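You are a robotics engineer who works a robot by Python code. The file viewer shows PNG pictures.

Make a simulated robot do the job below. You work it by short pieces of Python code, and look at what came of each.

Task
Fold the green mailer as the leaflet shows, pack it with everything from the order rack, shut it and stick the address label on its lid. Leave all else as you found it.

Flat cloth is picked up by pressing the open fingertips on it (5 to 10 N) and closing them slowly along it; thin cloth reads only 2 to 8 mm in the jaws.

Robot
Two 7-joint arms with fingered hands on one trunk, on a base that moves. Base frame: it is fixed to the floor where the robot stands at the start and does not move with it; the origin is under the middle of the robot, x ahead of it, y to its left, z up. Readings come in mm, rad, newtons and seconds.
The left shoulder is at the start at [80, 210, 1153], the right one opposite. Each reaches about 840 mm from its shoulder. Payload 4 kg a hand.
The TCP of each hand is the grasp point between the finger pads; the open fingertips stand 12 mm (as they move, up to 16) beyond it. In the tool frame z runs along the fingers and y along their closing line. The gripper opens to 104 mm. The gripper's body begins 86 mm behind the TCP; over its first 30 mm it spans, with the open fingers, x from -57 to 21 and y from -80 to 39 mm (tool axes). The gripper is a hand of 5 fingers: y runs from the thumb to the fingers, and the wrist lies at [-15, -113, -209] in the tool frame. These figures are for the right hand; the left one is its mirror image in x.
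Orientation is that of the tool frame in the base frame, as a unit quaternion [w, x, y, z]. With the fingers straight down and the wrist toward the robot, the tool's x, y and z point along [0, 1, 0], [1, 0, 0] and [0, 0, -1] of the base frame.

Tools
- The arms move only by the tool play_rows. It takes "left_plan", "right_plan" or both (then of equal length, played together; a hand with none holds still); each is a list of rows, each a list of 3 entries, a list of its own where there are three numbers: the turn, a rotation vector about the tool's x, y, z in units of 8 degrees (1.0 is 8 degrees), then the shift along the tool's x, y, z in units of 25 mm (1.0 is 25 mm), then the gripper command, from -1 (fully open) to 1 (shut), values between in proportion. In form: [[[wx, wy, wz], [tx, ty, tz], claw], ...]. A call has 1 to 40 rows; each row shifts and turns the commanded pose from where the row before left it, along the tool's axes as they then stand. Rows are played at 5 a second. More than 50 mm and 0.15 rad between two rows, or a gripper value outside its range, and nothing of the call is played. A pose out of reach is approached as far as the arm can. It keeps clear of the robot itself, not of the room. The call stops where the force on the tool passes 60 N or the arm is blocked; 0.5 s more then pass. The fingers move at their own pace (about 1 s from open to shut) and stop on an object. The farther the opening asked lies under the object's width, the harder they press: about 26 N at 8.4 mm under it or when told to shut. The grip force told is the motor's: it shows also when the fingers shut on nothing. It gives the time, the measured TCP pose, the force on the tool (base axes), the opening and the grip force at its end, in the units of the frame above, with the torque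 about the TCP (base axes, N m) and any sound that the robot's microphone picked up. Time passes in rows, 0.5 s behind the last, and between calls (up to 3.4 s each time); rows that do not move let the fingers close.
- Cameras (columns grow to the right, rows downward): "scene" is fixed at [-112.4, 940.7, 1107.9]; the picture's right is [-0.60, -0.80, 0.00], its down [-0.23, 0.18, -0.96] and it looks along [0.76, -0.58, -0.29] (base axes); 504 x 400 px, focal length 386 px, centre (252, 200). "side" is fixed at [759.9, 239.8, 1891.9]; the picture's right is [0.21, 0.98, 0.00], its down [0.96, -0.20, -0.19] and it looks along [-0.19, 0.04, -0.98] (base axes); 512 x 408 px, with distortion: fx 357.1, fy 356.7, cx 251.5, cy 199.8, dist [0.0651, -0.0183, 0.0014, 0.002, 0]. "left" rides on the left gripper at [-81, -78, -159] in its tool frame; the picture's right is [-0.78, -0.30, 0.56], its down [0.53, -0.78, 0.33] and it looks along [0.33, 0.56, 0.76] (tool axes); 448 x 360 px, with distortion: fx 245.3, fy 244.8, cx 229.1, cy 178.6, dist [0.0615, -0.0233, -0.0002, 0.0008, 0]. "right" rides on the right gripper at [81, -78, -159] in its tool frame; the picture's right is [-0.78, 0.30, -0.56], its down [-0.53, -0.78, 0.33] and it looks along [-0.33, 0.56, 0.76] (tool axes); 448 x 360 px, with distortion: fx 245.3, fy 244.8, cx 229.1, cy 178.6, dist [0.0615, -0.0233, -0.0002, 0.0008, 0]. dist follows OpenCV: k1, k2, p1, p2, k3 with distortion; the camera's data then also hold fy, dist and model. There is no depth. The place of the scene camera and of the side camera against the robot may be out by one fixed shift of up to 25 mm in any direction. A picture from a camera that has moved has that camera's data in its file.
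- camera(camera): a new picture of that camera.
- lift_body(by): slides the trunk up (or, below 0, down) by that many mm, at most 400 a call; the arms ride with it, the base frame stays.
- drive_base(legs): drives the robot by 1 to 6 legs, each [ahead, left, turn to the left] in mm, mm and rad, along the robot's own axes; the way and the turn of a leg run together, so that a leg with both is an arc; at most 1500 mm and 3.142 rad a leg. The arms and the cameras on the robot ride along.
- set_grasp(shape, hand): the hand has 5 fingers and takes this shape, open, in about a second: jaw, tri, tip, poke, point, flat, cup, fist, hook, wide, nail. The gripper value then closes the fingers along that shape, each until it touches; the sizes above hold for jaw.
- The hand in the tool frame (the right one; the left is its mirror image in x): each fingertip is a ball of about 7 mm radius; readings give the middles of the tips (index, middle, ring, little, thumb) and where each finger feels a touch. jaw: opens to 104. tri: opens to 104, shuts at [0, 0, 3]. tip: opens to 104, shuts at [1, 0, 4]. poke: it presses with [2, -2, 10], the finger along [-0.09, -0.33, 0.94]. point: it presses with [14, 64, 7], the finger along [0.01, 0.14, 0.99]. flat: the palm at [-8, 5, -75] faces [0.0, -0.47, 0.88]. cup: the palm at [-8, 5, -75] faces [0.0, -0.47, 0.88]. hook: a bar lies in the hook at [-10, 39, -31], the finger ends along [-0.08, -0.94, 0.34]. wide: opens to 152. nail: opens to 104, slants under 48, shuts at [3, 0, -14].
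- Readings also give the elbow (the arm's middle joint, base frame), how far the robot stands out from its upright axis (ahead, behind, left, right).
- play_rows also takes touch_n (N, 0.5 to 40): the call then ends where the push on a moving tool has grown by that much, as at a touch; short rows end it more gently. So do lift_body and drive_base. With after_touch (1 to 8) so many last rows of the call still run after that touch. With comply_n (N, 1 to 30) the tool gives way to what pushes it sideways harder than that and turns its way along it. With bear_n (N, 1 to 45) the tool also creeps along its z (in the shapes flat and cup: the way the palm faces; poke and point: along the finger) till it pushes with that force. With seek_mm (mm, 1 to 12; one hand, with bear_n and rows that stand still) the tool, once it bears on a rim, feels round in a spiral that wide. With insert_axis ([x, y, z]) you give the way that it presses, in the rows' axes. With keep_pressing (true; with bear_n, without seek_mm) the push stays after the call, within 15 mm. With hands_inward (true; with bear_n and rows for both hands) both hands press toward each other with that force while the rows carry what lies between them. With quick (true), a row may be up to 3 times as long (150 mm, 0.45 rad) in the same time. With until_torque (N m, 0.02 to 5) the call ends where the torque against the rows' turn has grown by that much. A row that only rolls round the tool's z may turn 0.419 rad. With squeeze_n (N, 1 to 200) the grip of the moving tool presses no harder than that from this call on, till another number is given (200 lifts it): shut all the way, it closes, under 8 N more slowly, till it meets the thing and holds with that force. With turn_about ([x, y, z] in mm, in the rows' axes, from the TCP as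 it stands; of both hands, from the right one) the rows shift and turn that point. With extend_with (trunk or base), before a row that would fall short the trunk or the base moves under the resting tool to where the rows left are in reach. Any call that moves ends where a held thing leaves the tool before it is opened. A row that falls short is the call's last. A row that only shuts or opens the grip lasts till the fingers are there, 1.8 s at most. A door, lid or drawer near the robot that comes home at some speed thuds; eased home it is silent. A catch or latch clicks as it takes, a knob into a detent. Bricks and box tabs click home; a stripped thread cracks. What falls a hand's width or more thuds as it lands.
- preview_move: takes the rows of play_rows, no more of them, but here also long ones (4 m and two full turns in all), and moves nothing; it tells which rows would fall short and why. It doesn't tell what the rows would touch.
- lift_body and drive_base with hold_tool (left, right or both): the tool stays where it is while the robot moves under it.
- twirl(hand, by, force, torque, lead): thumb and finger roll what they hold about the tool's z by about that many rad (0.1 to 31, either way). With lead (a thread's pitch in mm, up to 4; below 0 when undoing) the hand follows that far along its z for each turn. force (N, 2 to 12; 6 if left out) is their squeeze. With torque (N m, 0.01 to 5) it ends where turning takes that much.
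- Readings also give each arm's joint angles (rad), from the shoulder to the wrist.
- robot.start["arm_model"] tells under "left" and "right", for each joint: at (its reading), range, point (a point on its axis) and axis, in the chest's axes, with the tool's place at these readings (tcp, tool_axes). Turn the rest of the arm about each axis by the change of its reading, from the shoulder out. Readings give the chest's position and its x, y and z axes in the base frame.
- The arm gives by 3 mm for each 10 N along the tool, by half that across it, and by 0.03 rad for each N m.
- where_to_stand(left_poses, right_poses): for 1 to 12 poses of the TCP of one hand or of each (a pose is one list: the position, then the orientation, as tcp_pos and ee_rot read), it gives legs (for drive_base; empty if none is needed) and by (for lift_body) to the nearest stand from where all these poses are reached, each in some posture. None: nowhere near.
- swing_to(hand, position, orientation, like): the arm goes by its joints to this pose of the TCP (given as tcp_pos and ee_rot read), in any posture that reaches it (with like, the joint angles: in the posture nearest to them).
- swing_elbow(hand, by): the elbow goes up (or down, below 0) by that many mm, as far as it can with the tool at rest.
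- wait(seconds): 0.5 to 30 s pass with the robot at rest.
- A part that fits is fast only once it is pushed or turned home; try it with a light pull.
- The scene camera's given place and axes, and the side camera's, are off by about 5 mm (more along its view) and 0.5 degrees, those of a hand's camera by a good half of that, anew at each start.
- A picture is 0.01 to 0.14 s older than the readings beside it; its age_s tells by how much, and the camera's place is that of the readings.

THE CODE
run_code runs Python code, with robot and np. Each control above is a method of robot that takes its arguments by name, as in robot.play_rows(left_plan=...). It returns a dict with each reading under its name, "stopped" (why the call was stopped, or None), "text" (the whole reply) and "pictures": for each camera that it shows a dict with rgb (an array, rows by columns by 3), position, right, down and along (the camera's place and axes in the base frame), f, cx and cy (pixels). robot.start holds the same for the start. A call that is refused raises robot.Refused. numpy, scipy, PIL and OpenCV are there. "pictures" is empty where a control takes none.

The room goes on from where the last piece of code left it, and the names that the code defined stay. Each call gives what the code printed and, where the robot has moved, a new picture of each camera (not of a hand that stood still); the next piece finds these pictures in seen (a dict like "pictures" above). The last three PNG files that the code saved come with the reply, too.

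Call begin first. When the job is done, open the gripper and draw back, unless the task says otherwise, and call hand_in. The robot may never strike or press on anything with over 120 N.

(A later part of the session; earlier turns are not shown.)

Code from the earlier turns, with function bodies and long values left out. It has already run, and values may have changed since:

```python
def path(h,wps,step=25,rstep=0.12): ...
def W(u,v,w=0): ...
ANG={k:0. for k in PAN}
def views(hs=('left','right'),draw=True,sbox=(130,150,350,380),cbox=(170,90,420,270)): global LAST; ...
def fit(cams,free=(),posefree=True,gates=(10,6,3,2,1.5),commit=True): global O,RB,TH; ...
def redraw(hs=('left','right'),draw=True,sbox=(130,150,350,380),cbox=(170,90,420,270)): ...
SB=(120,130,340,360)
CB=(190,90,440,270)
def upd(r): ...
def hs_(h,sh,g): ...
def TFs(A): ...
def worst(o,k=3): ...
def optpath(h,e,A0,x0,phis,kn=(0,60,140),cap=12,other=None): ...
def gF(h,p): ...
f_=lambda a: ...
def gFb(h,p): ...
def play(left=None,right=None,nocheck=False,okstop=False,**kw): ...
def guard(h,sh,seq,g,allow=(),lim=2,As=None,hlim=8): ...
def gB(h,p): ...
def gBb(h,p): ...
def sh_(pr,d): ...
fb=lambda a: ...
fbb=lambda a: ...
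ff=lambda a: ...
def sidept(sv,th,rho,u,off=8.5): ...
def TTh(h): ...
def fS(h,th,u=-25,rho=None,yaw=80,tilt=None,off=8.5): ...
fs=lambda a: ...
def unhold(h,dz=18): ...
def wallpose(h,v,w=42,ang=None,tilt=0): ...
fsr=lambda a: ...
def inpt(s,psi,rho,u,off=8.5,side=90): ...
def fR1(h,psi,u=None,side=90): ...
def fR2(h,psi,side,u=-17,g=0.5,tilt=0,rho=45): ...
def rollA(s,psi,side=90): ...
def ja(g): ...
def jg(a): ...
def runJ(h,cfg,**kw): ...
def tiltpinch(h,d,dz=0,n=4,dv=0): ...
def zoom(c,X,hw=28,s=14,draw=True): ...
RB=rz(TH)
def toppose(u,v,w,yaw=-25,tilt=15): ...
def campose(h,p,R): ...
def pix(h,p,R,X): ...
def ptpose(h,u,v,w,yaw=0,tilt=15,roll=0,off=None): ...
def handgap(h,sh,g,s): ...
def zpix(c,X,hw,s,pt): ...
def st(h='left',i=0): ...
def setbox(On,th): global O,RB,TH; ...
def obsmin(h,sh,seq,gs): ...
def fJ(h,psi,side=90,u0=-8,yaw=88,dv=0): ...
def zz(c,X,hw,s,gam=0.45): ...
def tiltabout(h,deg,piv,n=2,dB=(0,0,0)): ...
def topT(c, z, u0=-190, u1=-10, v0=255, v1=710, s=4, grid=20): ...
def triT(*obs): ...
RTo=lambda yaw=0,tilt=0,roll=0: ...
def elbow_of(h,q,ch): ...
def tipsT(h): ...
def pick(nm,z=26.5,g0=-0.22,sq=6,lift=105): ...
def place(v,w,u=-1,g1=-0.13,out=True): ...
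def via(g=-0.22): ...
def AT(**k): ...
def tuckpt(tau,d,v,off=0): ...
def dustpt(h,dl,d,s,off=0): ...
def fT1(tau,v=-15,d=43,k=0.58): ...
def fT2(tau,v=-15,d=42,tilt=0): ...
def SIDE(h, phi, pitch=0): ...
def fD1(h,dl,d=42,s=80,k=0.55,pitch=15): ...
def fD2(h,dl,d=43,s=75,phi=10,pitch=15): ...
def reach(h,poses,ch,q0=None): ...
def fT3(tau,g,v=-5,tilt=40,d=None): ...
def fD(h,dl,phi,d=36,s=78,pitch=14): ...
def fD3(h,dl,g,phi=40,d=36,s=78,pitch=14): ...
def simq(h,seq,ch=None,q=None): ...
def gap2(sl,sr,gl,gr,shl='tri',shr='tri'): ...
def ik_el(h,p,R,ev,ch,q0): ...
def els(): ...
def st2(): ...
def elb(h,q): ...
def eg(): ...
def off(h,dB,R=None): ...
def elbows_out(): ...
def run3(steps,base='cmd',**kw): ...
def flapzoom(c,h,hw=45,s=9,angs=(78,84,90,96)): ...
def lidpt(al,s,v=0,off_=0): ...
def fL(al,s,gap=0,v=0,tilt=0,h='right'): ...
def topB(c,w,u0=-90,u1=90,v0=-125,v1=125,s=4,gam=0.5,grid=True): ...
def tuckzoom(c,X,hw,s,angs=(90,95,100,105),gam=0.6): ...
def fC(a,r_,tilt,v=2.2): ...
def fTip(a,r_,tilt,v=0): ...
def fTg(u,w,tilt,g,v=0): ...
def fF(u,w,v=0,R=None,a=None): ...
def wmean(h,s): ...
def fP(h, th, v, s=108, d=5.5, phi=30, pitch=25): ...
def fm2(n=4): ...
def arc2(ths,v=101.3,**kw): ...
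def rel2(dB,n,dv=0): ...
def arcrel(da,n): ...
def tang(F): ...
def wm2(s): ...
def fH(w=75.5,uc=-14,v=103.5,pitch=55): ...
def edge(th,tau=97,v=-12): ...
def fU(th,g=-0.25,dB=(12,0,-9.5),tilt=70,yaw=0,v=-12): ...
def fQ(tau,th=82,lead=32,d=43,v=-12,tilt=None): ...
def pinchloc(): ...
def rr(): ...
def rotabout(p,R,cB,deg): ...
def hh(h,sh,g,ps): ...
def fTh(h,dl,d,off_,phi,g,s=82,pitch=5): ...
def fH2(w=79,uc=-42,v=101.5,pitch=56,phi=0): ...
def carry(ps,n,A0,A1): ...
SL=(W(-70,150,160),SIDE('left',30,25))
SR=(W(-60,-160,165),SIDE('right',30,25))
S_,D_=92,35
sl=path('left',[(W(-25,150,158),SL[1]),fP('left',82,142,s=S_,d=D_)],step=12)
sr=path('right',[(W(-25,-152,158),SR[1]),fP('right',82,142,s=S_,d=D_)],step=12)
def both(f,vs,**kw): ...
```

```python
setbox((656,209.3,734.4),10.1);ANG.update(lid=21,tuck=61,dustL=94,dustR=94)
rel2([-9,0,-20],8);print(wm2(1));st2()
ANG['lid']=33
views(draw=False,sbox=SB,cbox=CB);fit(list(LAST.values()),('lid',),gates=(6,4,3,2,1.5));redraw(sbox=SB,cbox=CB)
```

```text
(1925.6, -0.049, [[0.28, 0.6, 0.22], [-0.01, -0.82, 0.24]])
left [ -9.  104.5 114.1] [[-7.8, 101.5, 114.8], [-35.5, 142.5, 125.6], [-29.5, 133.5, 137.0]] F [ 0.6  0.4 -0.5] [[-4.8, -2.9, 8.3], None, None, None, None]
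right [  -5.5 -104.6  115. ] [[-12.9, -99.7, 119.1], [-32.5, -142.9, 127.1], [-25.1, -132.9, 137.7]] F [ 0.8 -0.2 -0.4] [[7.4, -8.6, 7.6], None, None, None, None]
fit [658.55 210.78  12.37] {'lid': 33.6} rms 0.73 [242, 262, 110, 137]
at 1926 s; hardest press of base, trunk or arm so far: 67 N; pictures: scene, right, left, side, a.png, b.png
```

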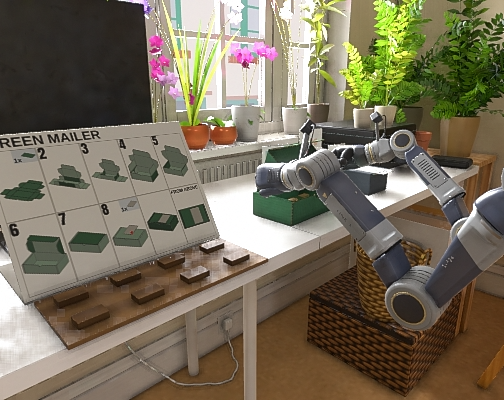

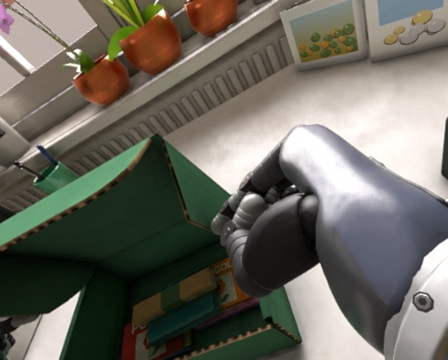

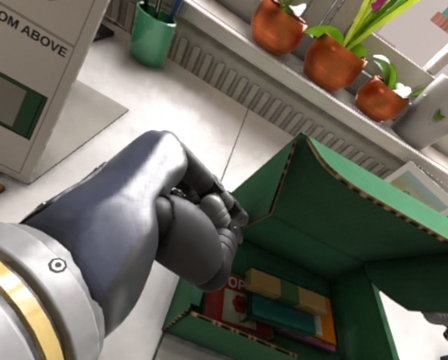

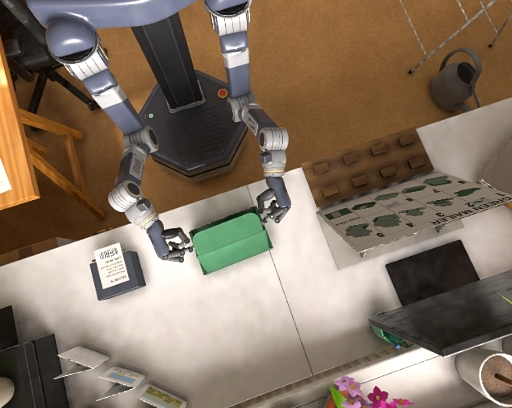

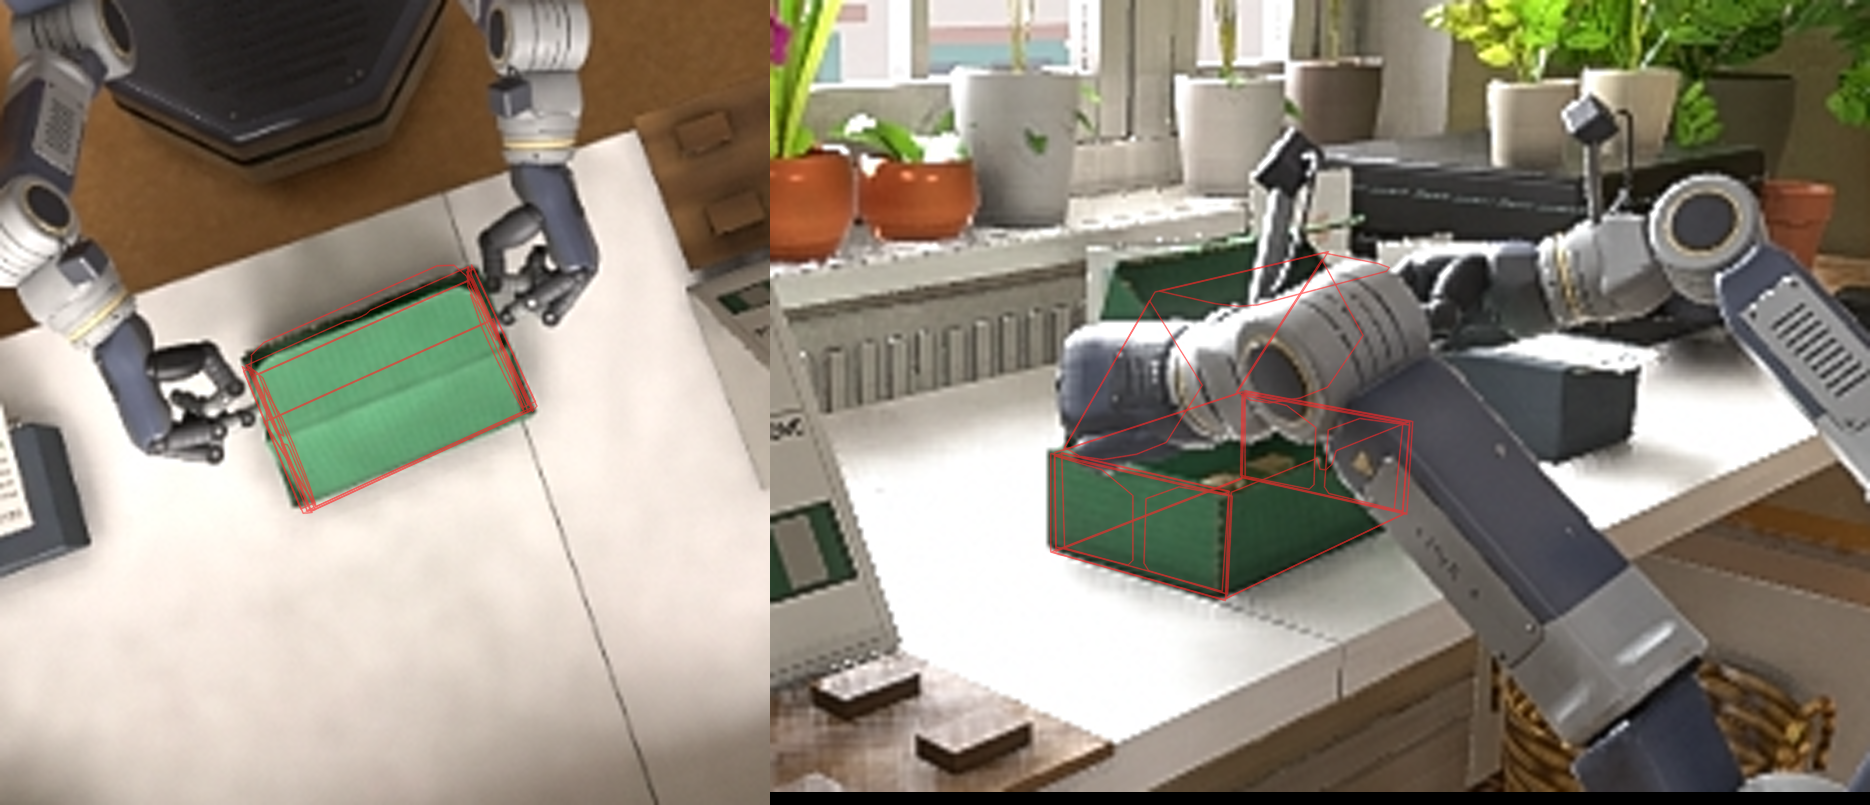

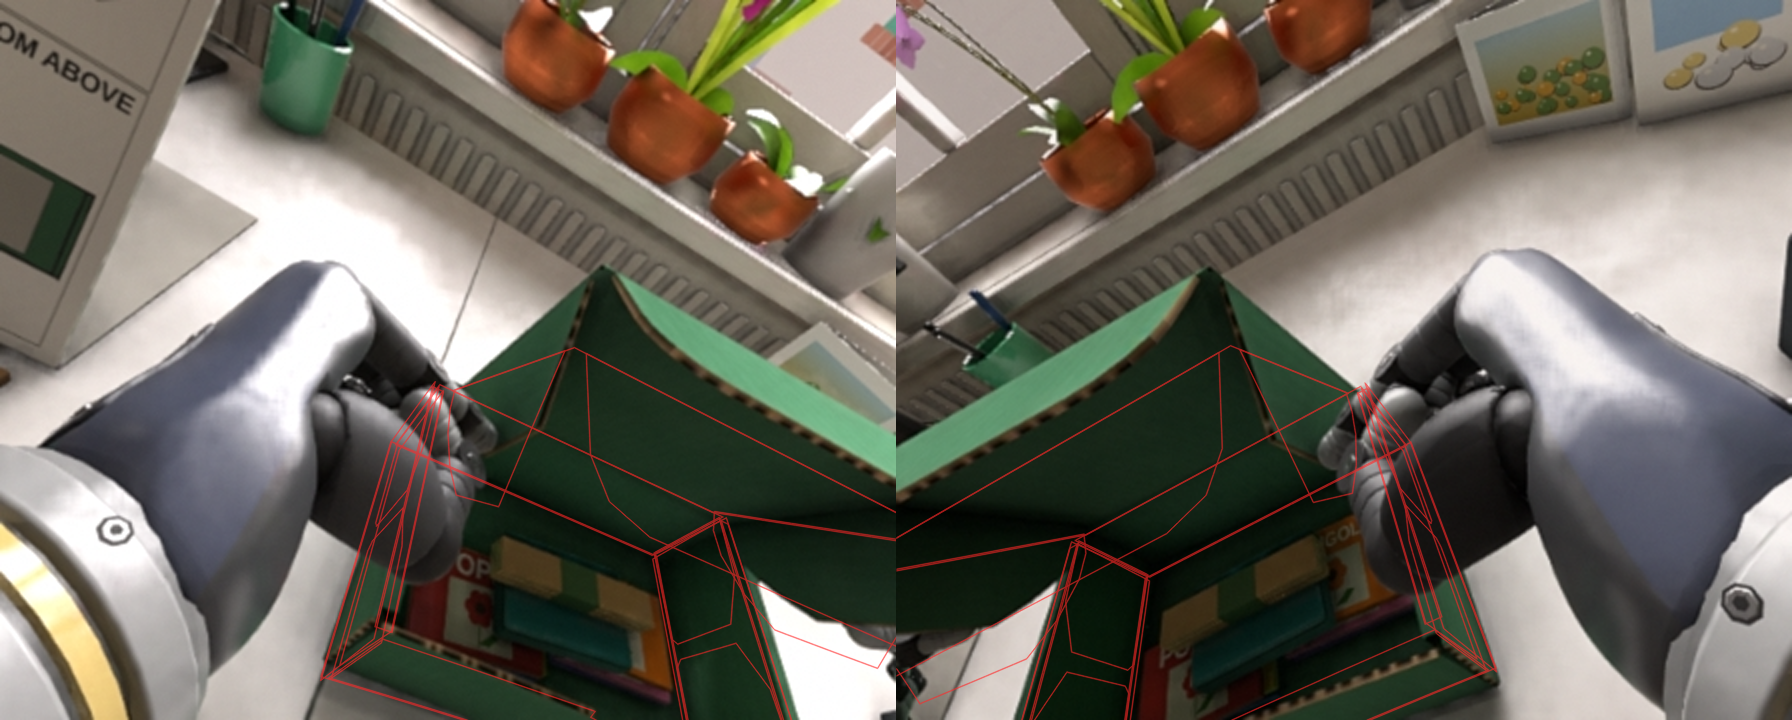

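```python
setbox((656,209.3,734.4),10.1);ANG.update(lid=20,tuck=61,dustL=92,dustR=92)
rel2([0,0,4],2,dv=0);rel2([8,0,10],8,dv=30)
upd(robot.wait(seconds=1));ANG.update(lid=14,dustL=66,dustR=66)
views(draw=False,sbox=SB,cbox=CB);fit(list(LAST.values()),('lid',),gates=(6,4,3,2,1.5));redraw(sbox=SB,cbox=CB);st2()
```

```text
fit [656.49 211.96   9.49] {'lid': 9.1} rms 0.75 [297, 324, 320, 202]
left [ -3.4 131.6 128.3] [[-1.3, 128.3, 128.7], [-30.4, 169.3, 139.8], [-24.2, 160.4, 151.1]] F [-0.1 -1.3 -0.3] None
right [   1.  -137.   127.7] [[3.6, -133.8, 130.0], [-25.6, -175.6, 139.8], [-18.2, -165.5, 150.4]] F [ 0.9  0.4 -0.1] None
at 1930 s; hardest press of base, trunk or arm so far: 67 N; pictures: scene, right, left, side, a.png, b.png
```

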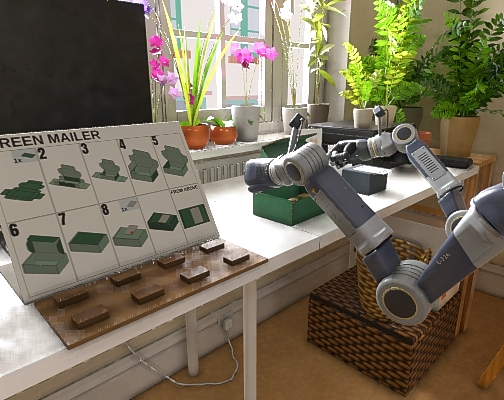

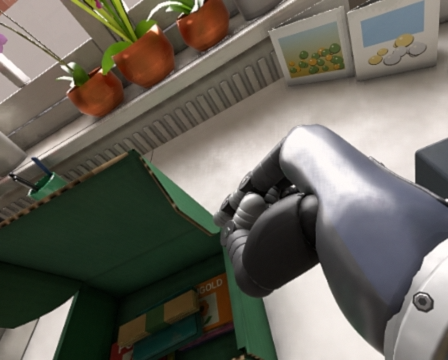

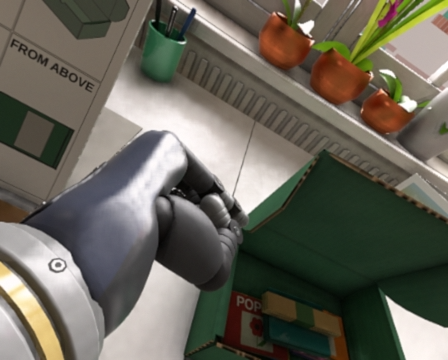

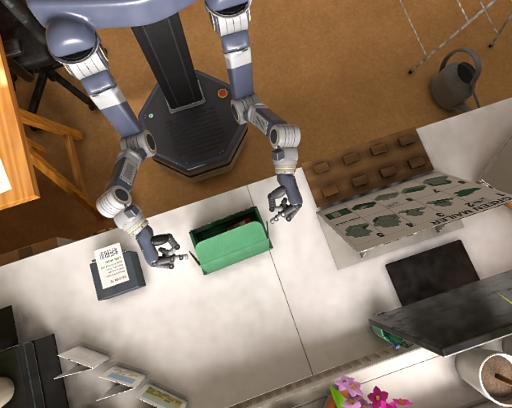

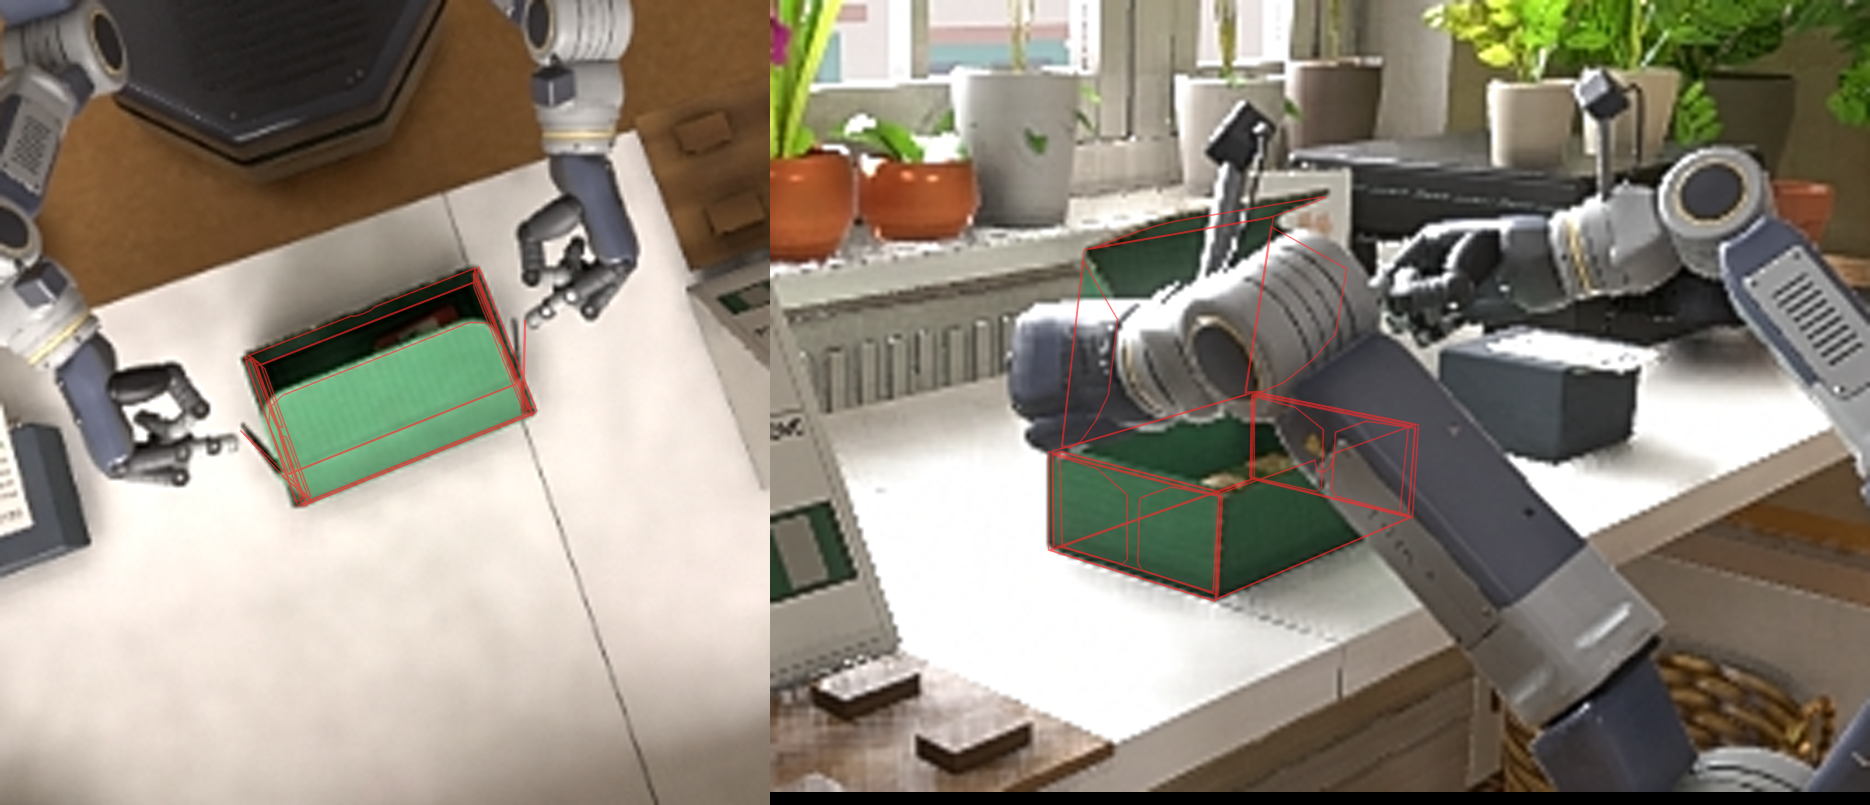

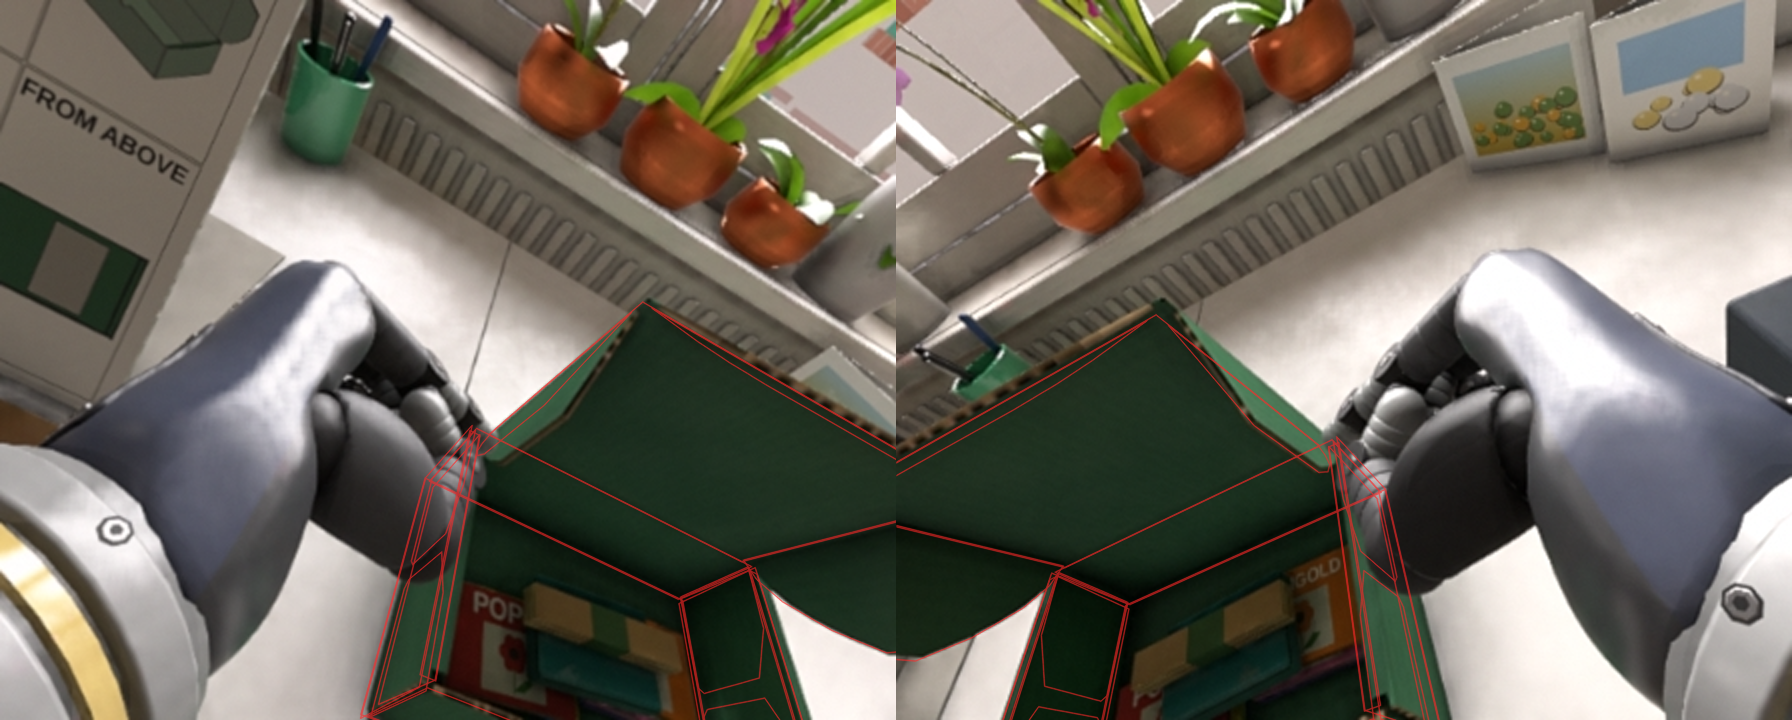

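```python
setbox((655.5,210.3,734.4),9.9);ANG.update(lid=8.5,dustL=70,dustR=68)
S_,D_=104,20
sl=path('left',[fP('left',82.5,132,s=S_,d=D_),fP('left',82.5,118,s=S_,d=D_)],step=8);sr=path('right',[fP('right',82.5,132,s=S_,d=D_),fP('right',82.5,118,s=S_,d=D_)],step=8)
guard('left','poke',sl,-1,lim=1);guard('right','poke',sr,-1,lim=1)
play(left=sl,right=sr,quiet=True)
both(lambda h,v:fP(h,82.5,v,s=S_,d=D_),[117,117]);both(lambda h,v:fP(h,82.5,v,s=S_,d=D_),list(np.linspace(114,102.5,8)),base='cmd')
print(wm2(1));st2()
ANG.update(dustL=91,dustR=91)
views(draw=False,sbox=SB,cbox=CB);fit(list(LAST.values()),('lid',),gates=(4,3,2,1.5));redraw(sbox=SB,cbox=CB)
```

```text
clear left {}
  hands (241.1, 'tip0', 'tip0', 8)
clear right {('tip0', 'dustR'): (5.6, 8)}
  hands (238.9, 'tip0', 'tip0', 8)
(1935.3, -0.055, [[-0.23, 2.21, 0.44], [0.52, -3.17, 0.31]])
left [ 29.6 105.5 166.1] [[32.4, 102.7, 166.5], [3.3, 143.6, 177.7], [9.4, 134.6, 189.0]] F [-0.3  2.5  0.4] [[-3.7, -0.7, 7.5], None, None, None, None]
right [  32.  -107.4  165.2] [[31.6, -103.6, 167.6], [5.2, -145.9, 177.3], [12.6, -135.8, 187.9]] F [-0.3 -1.7 -0.6] [[5.4, -1.8, 8.2], None, None, None, None]
fit [657.27 209.88   8.71] {'lid': 5.6} rms 0.61 [258, 262, 491, 412]
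at 1935 s; hardest press of base, trunk or arm so far: 67 N; pictures: scene, right, left, side, a.png, b.png
```

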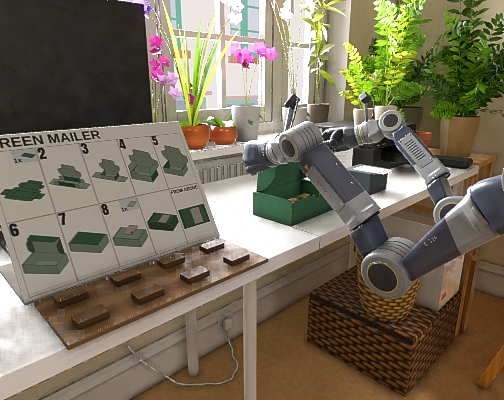

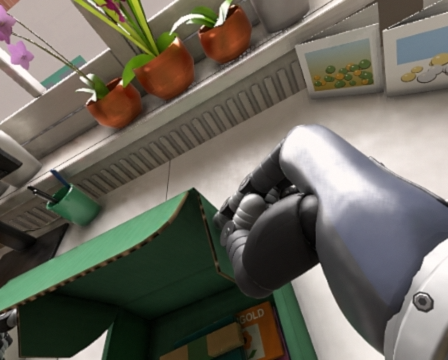

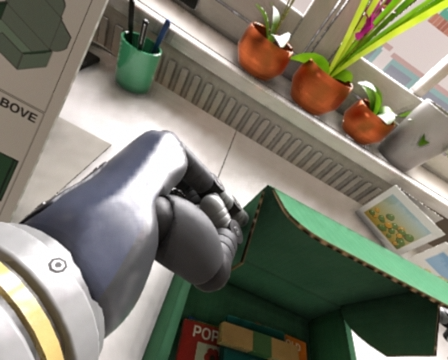

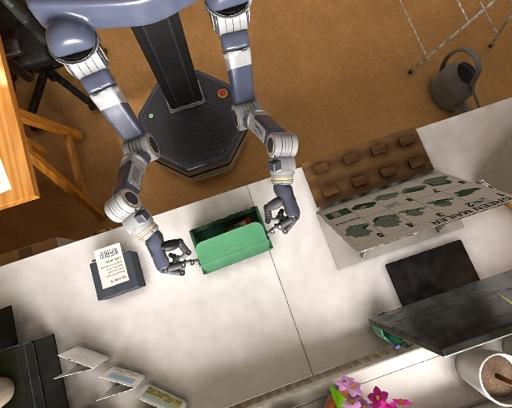

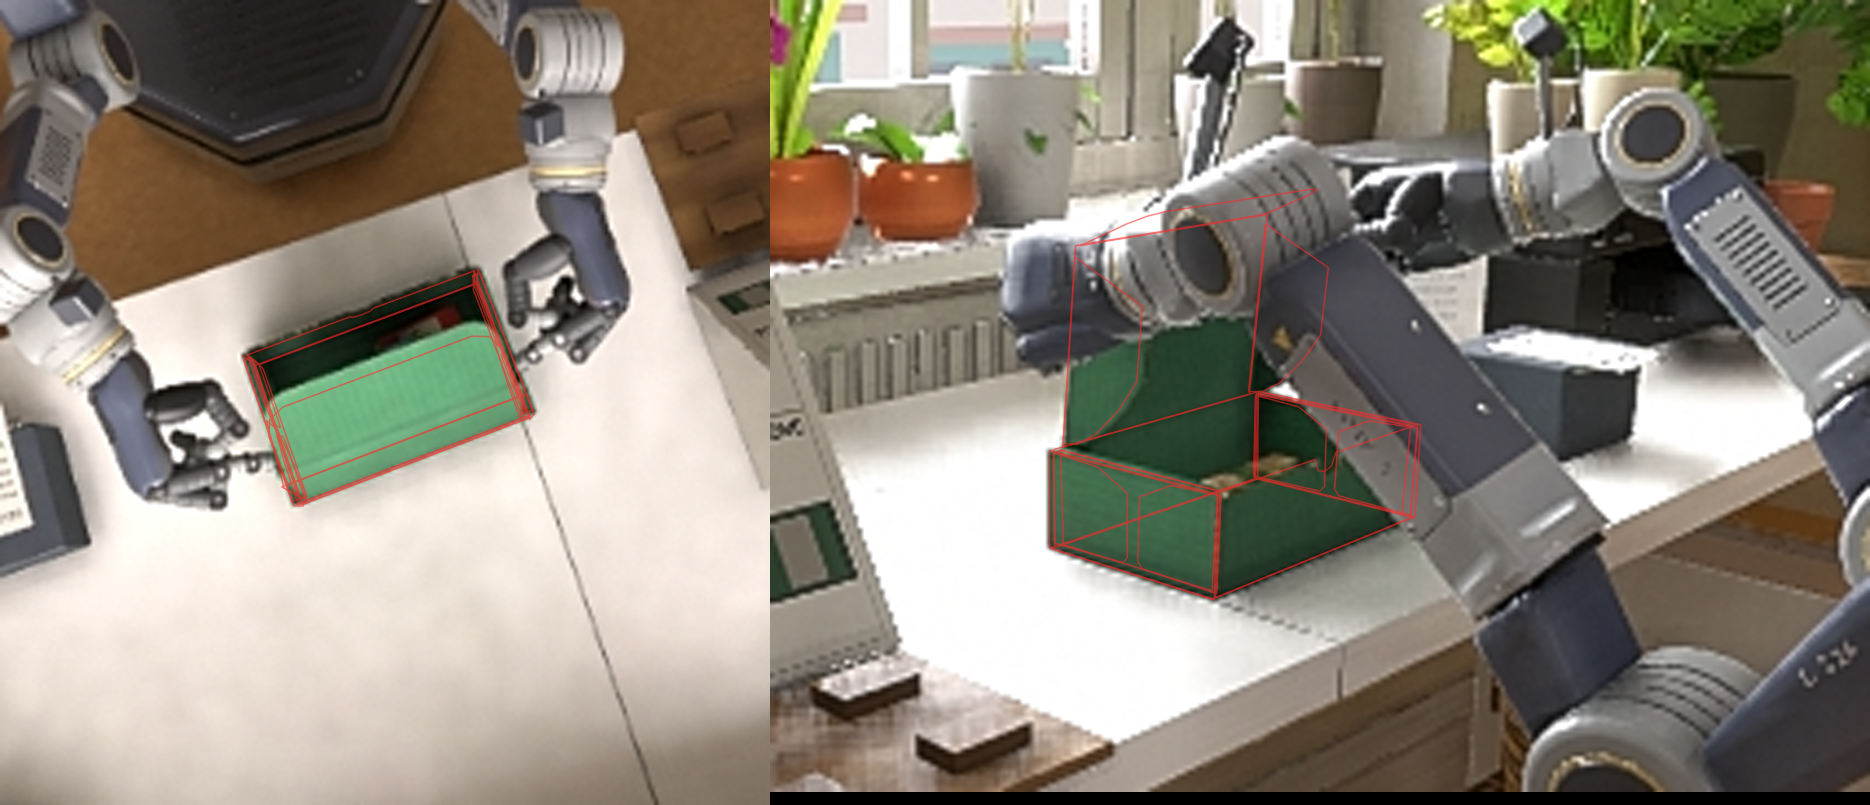

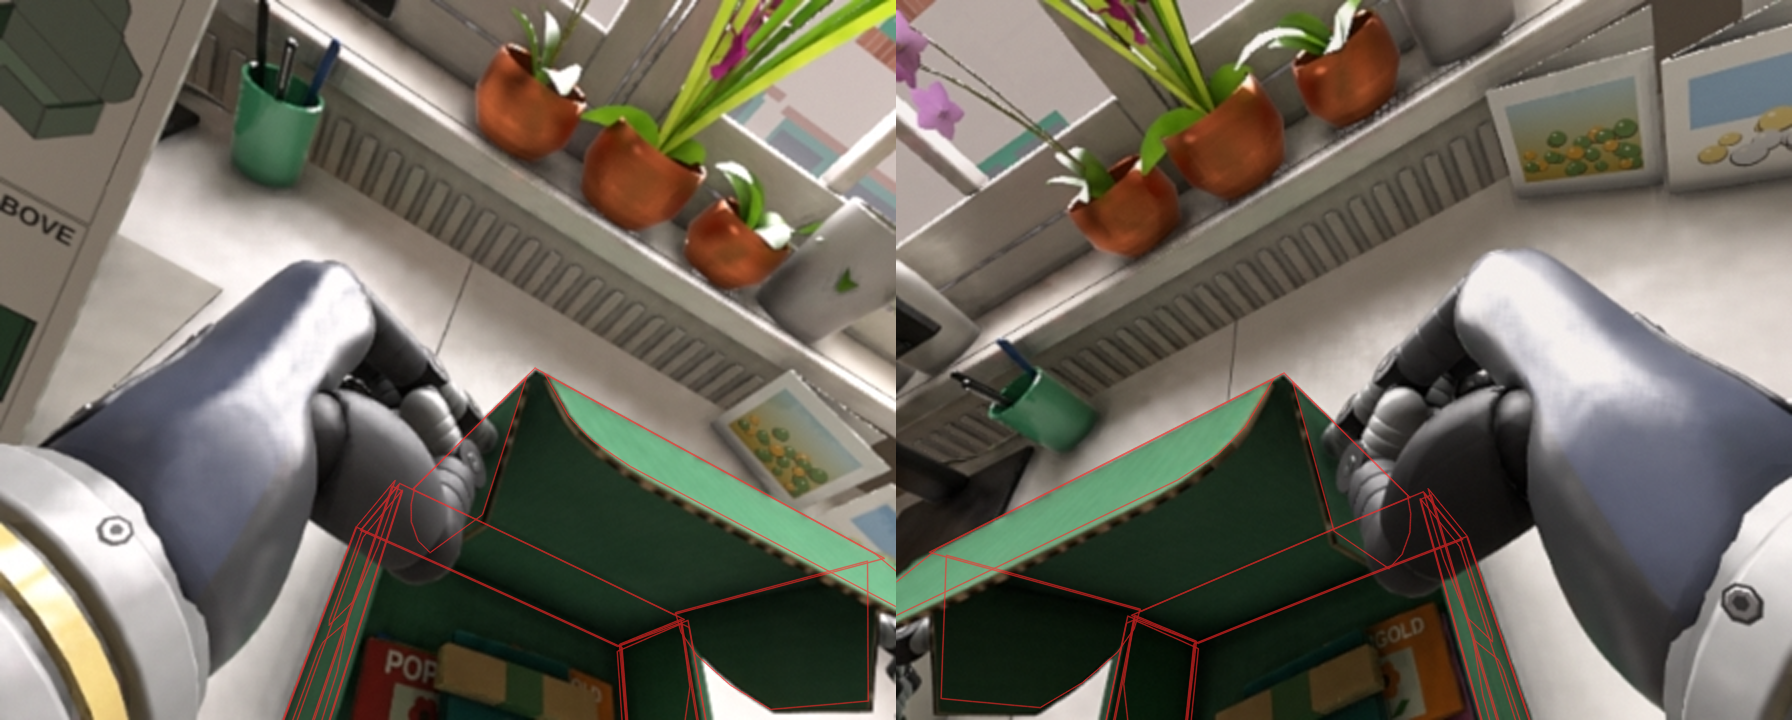

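```python
setbox((655.5,210.3,734.4),9.9)
sfun=lambda t:104-(82.5-t)*0.25
both(lambda h,t:fP(h,t,102.4,s=sfun(t),d=D_),list(np.linspace(81,60,12)),base='cmd')
print(wm2(1));st2()
ANG.update(lid=27)
views(draw=False,sbox=SB,cbox=CB);fit(list(LAST.values()),('lid',),gates=(6,4,3,2,1.5),commit=False);redraw(sbox=SB,cbox=CB)
```

```text
(1939.0, -0.076, [[0.03, 2.53, 0.29], [0.14, -1.57, 0.66]])
left [ -1.6 104.1 140.2] [[1.2, 101.3, 140.6], [-27.9, 142.4, 151.6], [-21.8, 133.4, 163.0]] F [ 0.3  2.  -0.6] [[-4.9, 1.3, 9.9], None, None, None, None]
right [  -3.2 -108.2  139.9] [[-2.9, -105.4, 140.6], [-30.0, -146.6, 152.0], [-22.6, -136.5, 162.6]] F [ 0.7 -1.8  0. ] [[4.9, -3.1, 6.0], None, None, None, None]
fit [657.68 209.05   8.35] {'lid': 28.3} rms 0.72 [239, 208, 486, 374]
at 1939 s; hardest press of base, trunk or arm so far: 67 N; pictures: scene, right, left, side, a.png, b.png
```

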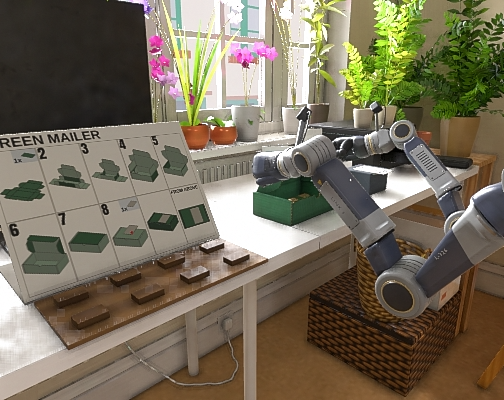

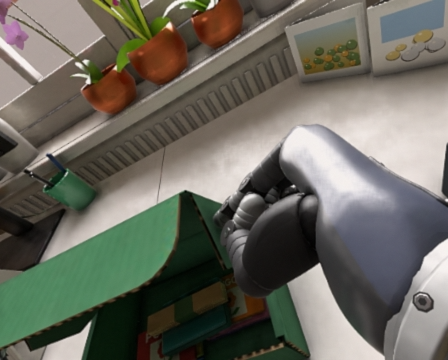

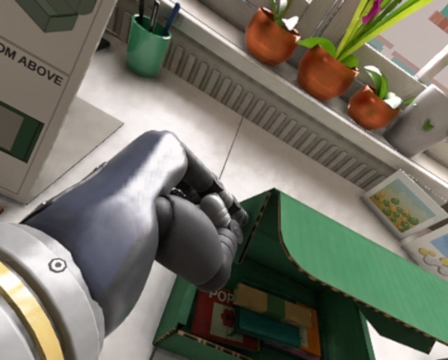

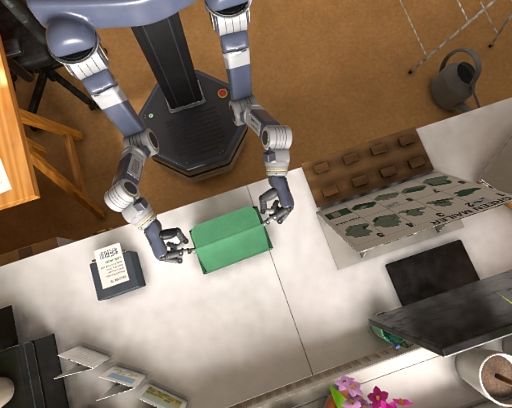

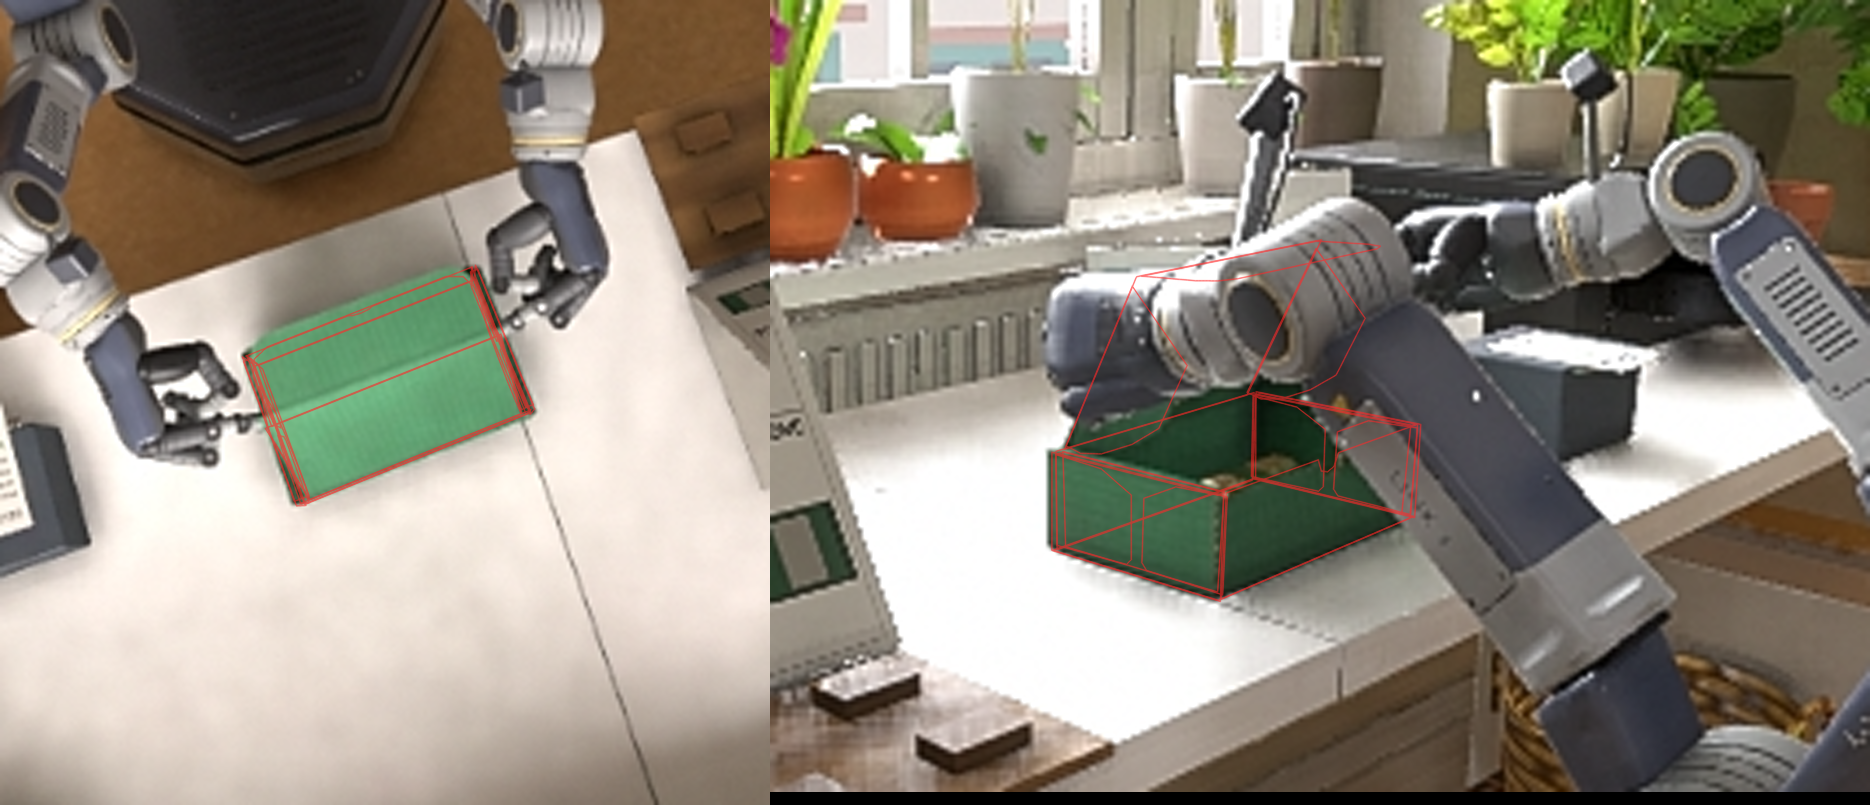

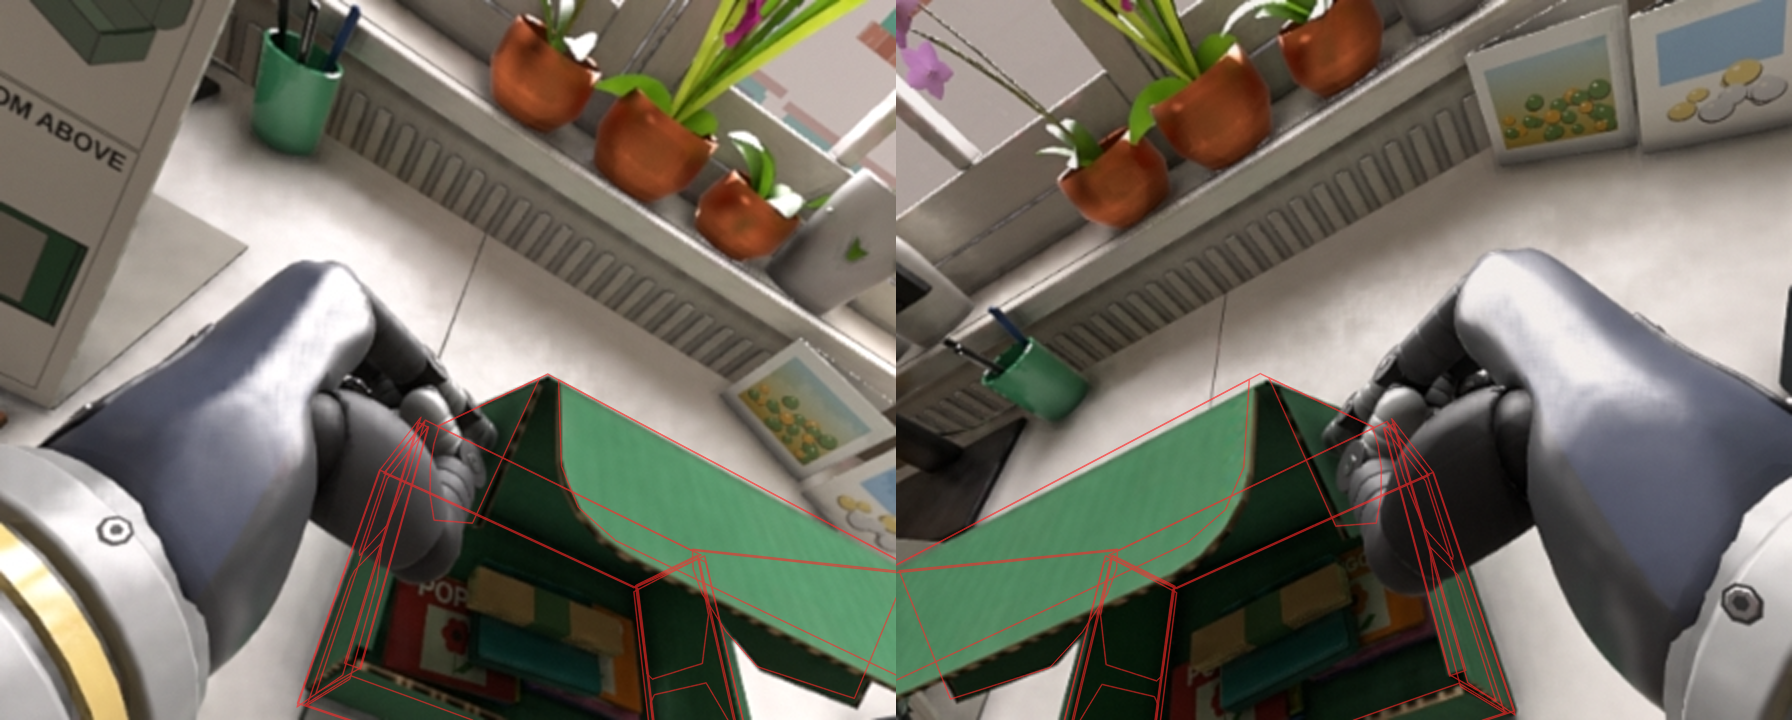

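```python
def fPs(h,t,v,dv=1.2):
    p,R=fP(h,t,v,s=sfun(t),d=D_);return (p+RB@[0,dv,0],R)
both(lambda h,t:fPs(h,t,102.4),list(np.linspace(59,48,7)),base='cmd')
print(wm2(1));st2()
both(lambda h,t:fPs(h,t,102.4),list(np.linspace(46.5,36,7)),base='cmd')
print(wm2(1));st2()
ANG.update(lid=52)
views(draw=False,sbox=SB,cbox=CB);fit(list(LAST.values()),('lid',),gates=(6,4,3,2,1.5),commit=False);redraw(sbox=SB,cbox=CB,draw=False)
```

```text
(1941.9, -0.042, [[-0.04, 0.75, 0.07], [0.17, -0.99, 0.38]])
left [-14.9 105.1 122.1] [[-10.5, 101.9, 121.9], [-41.2, 143.3, 133.7], [-35.1, 134.3, 145.0]] F [0.  0.1 0.4] [[-3.5, -0.9, 8.5], None, None, None, None]
right [ -15.1 -107.1  123.5] [[-10.5, -104.8, 123.4], [-41.9, -145.5, 135.6], [-34.5, -135.5, 146.2]] F [-0.1 -1.3  0. ] [[4.2, -0.2, 9.0], None, None, None, None]
(1944.7, -0.024, [[0.26, -0.1, -0.2], [0.26, 0.11, 0.25]])
left [-22.1 106.9 102.2] [[-20.1, 103.7, 102.4], [-48.3, 145.0, 113.8], [-42.2, 136.0, 125.1]] F [-0.   0.3  0.5] None
right [ -22.6 -105.1  103.9] [[-20.3, -102.0, 104.5], [-49.4, -143.5, 116.0], [-42.0, -133.5, 126.6]] F [-0.6 -0.3 -0.7] None
fit [657.38 209.69   9.45] {'lid': 53.6} rms 0.72 [240, 264, 110, 194]
at 1945 s; hardest press of base, trunk or arm so far: 67 N; pictures: scene, right, left, side, a.png, b.png
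```

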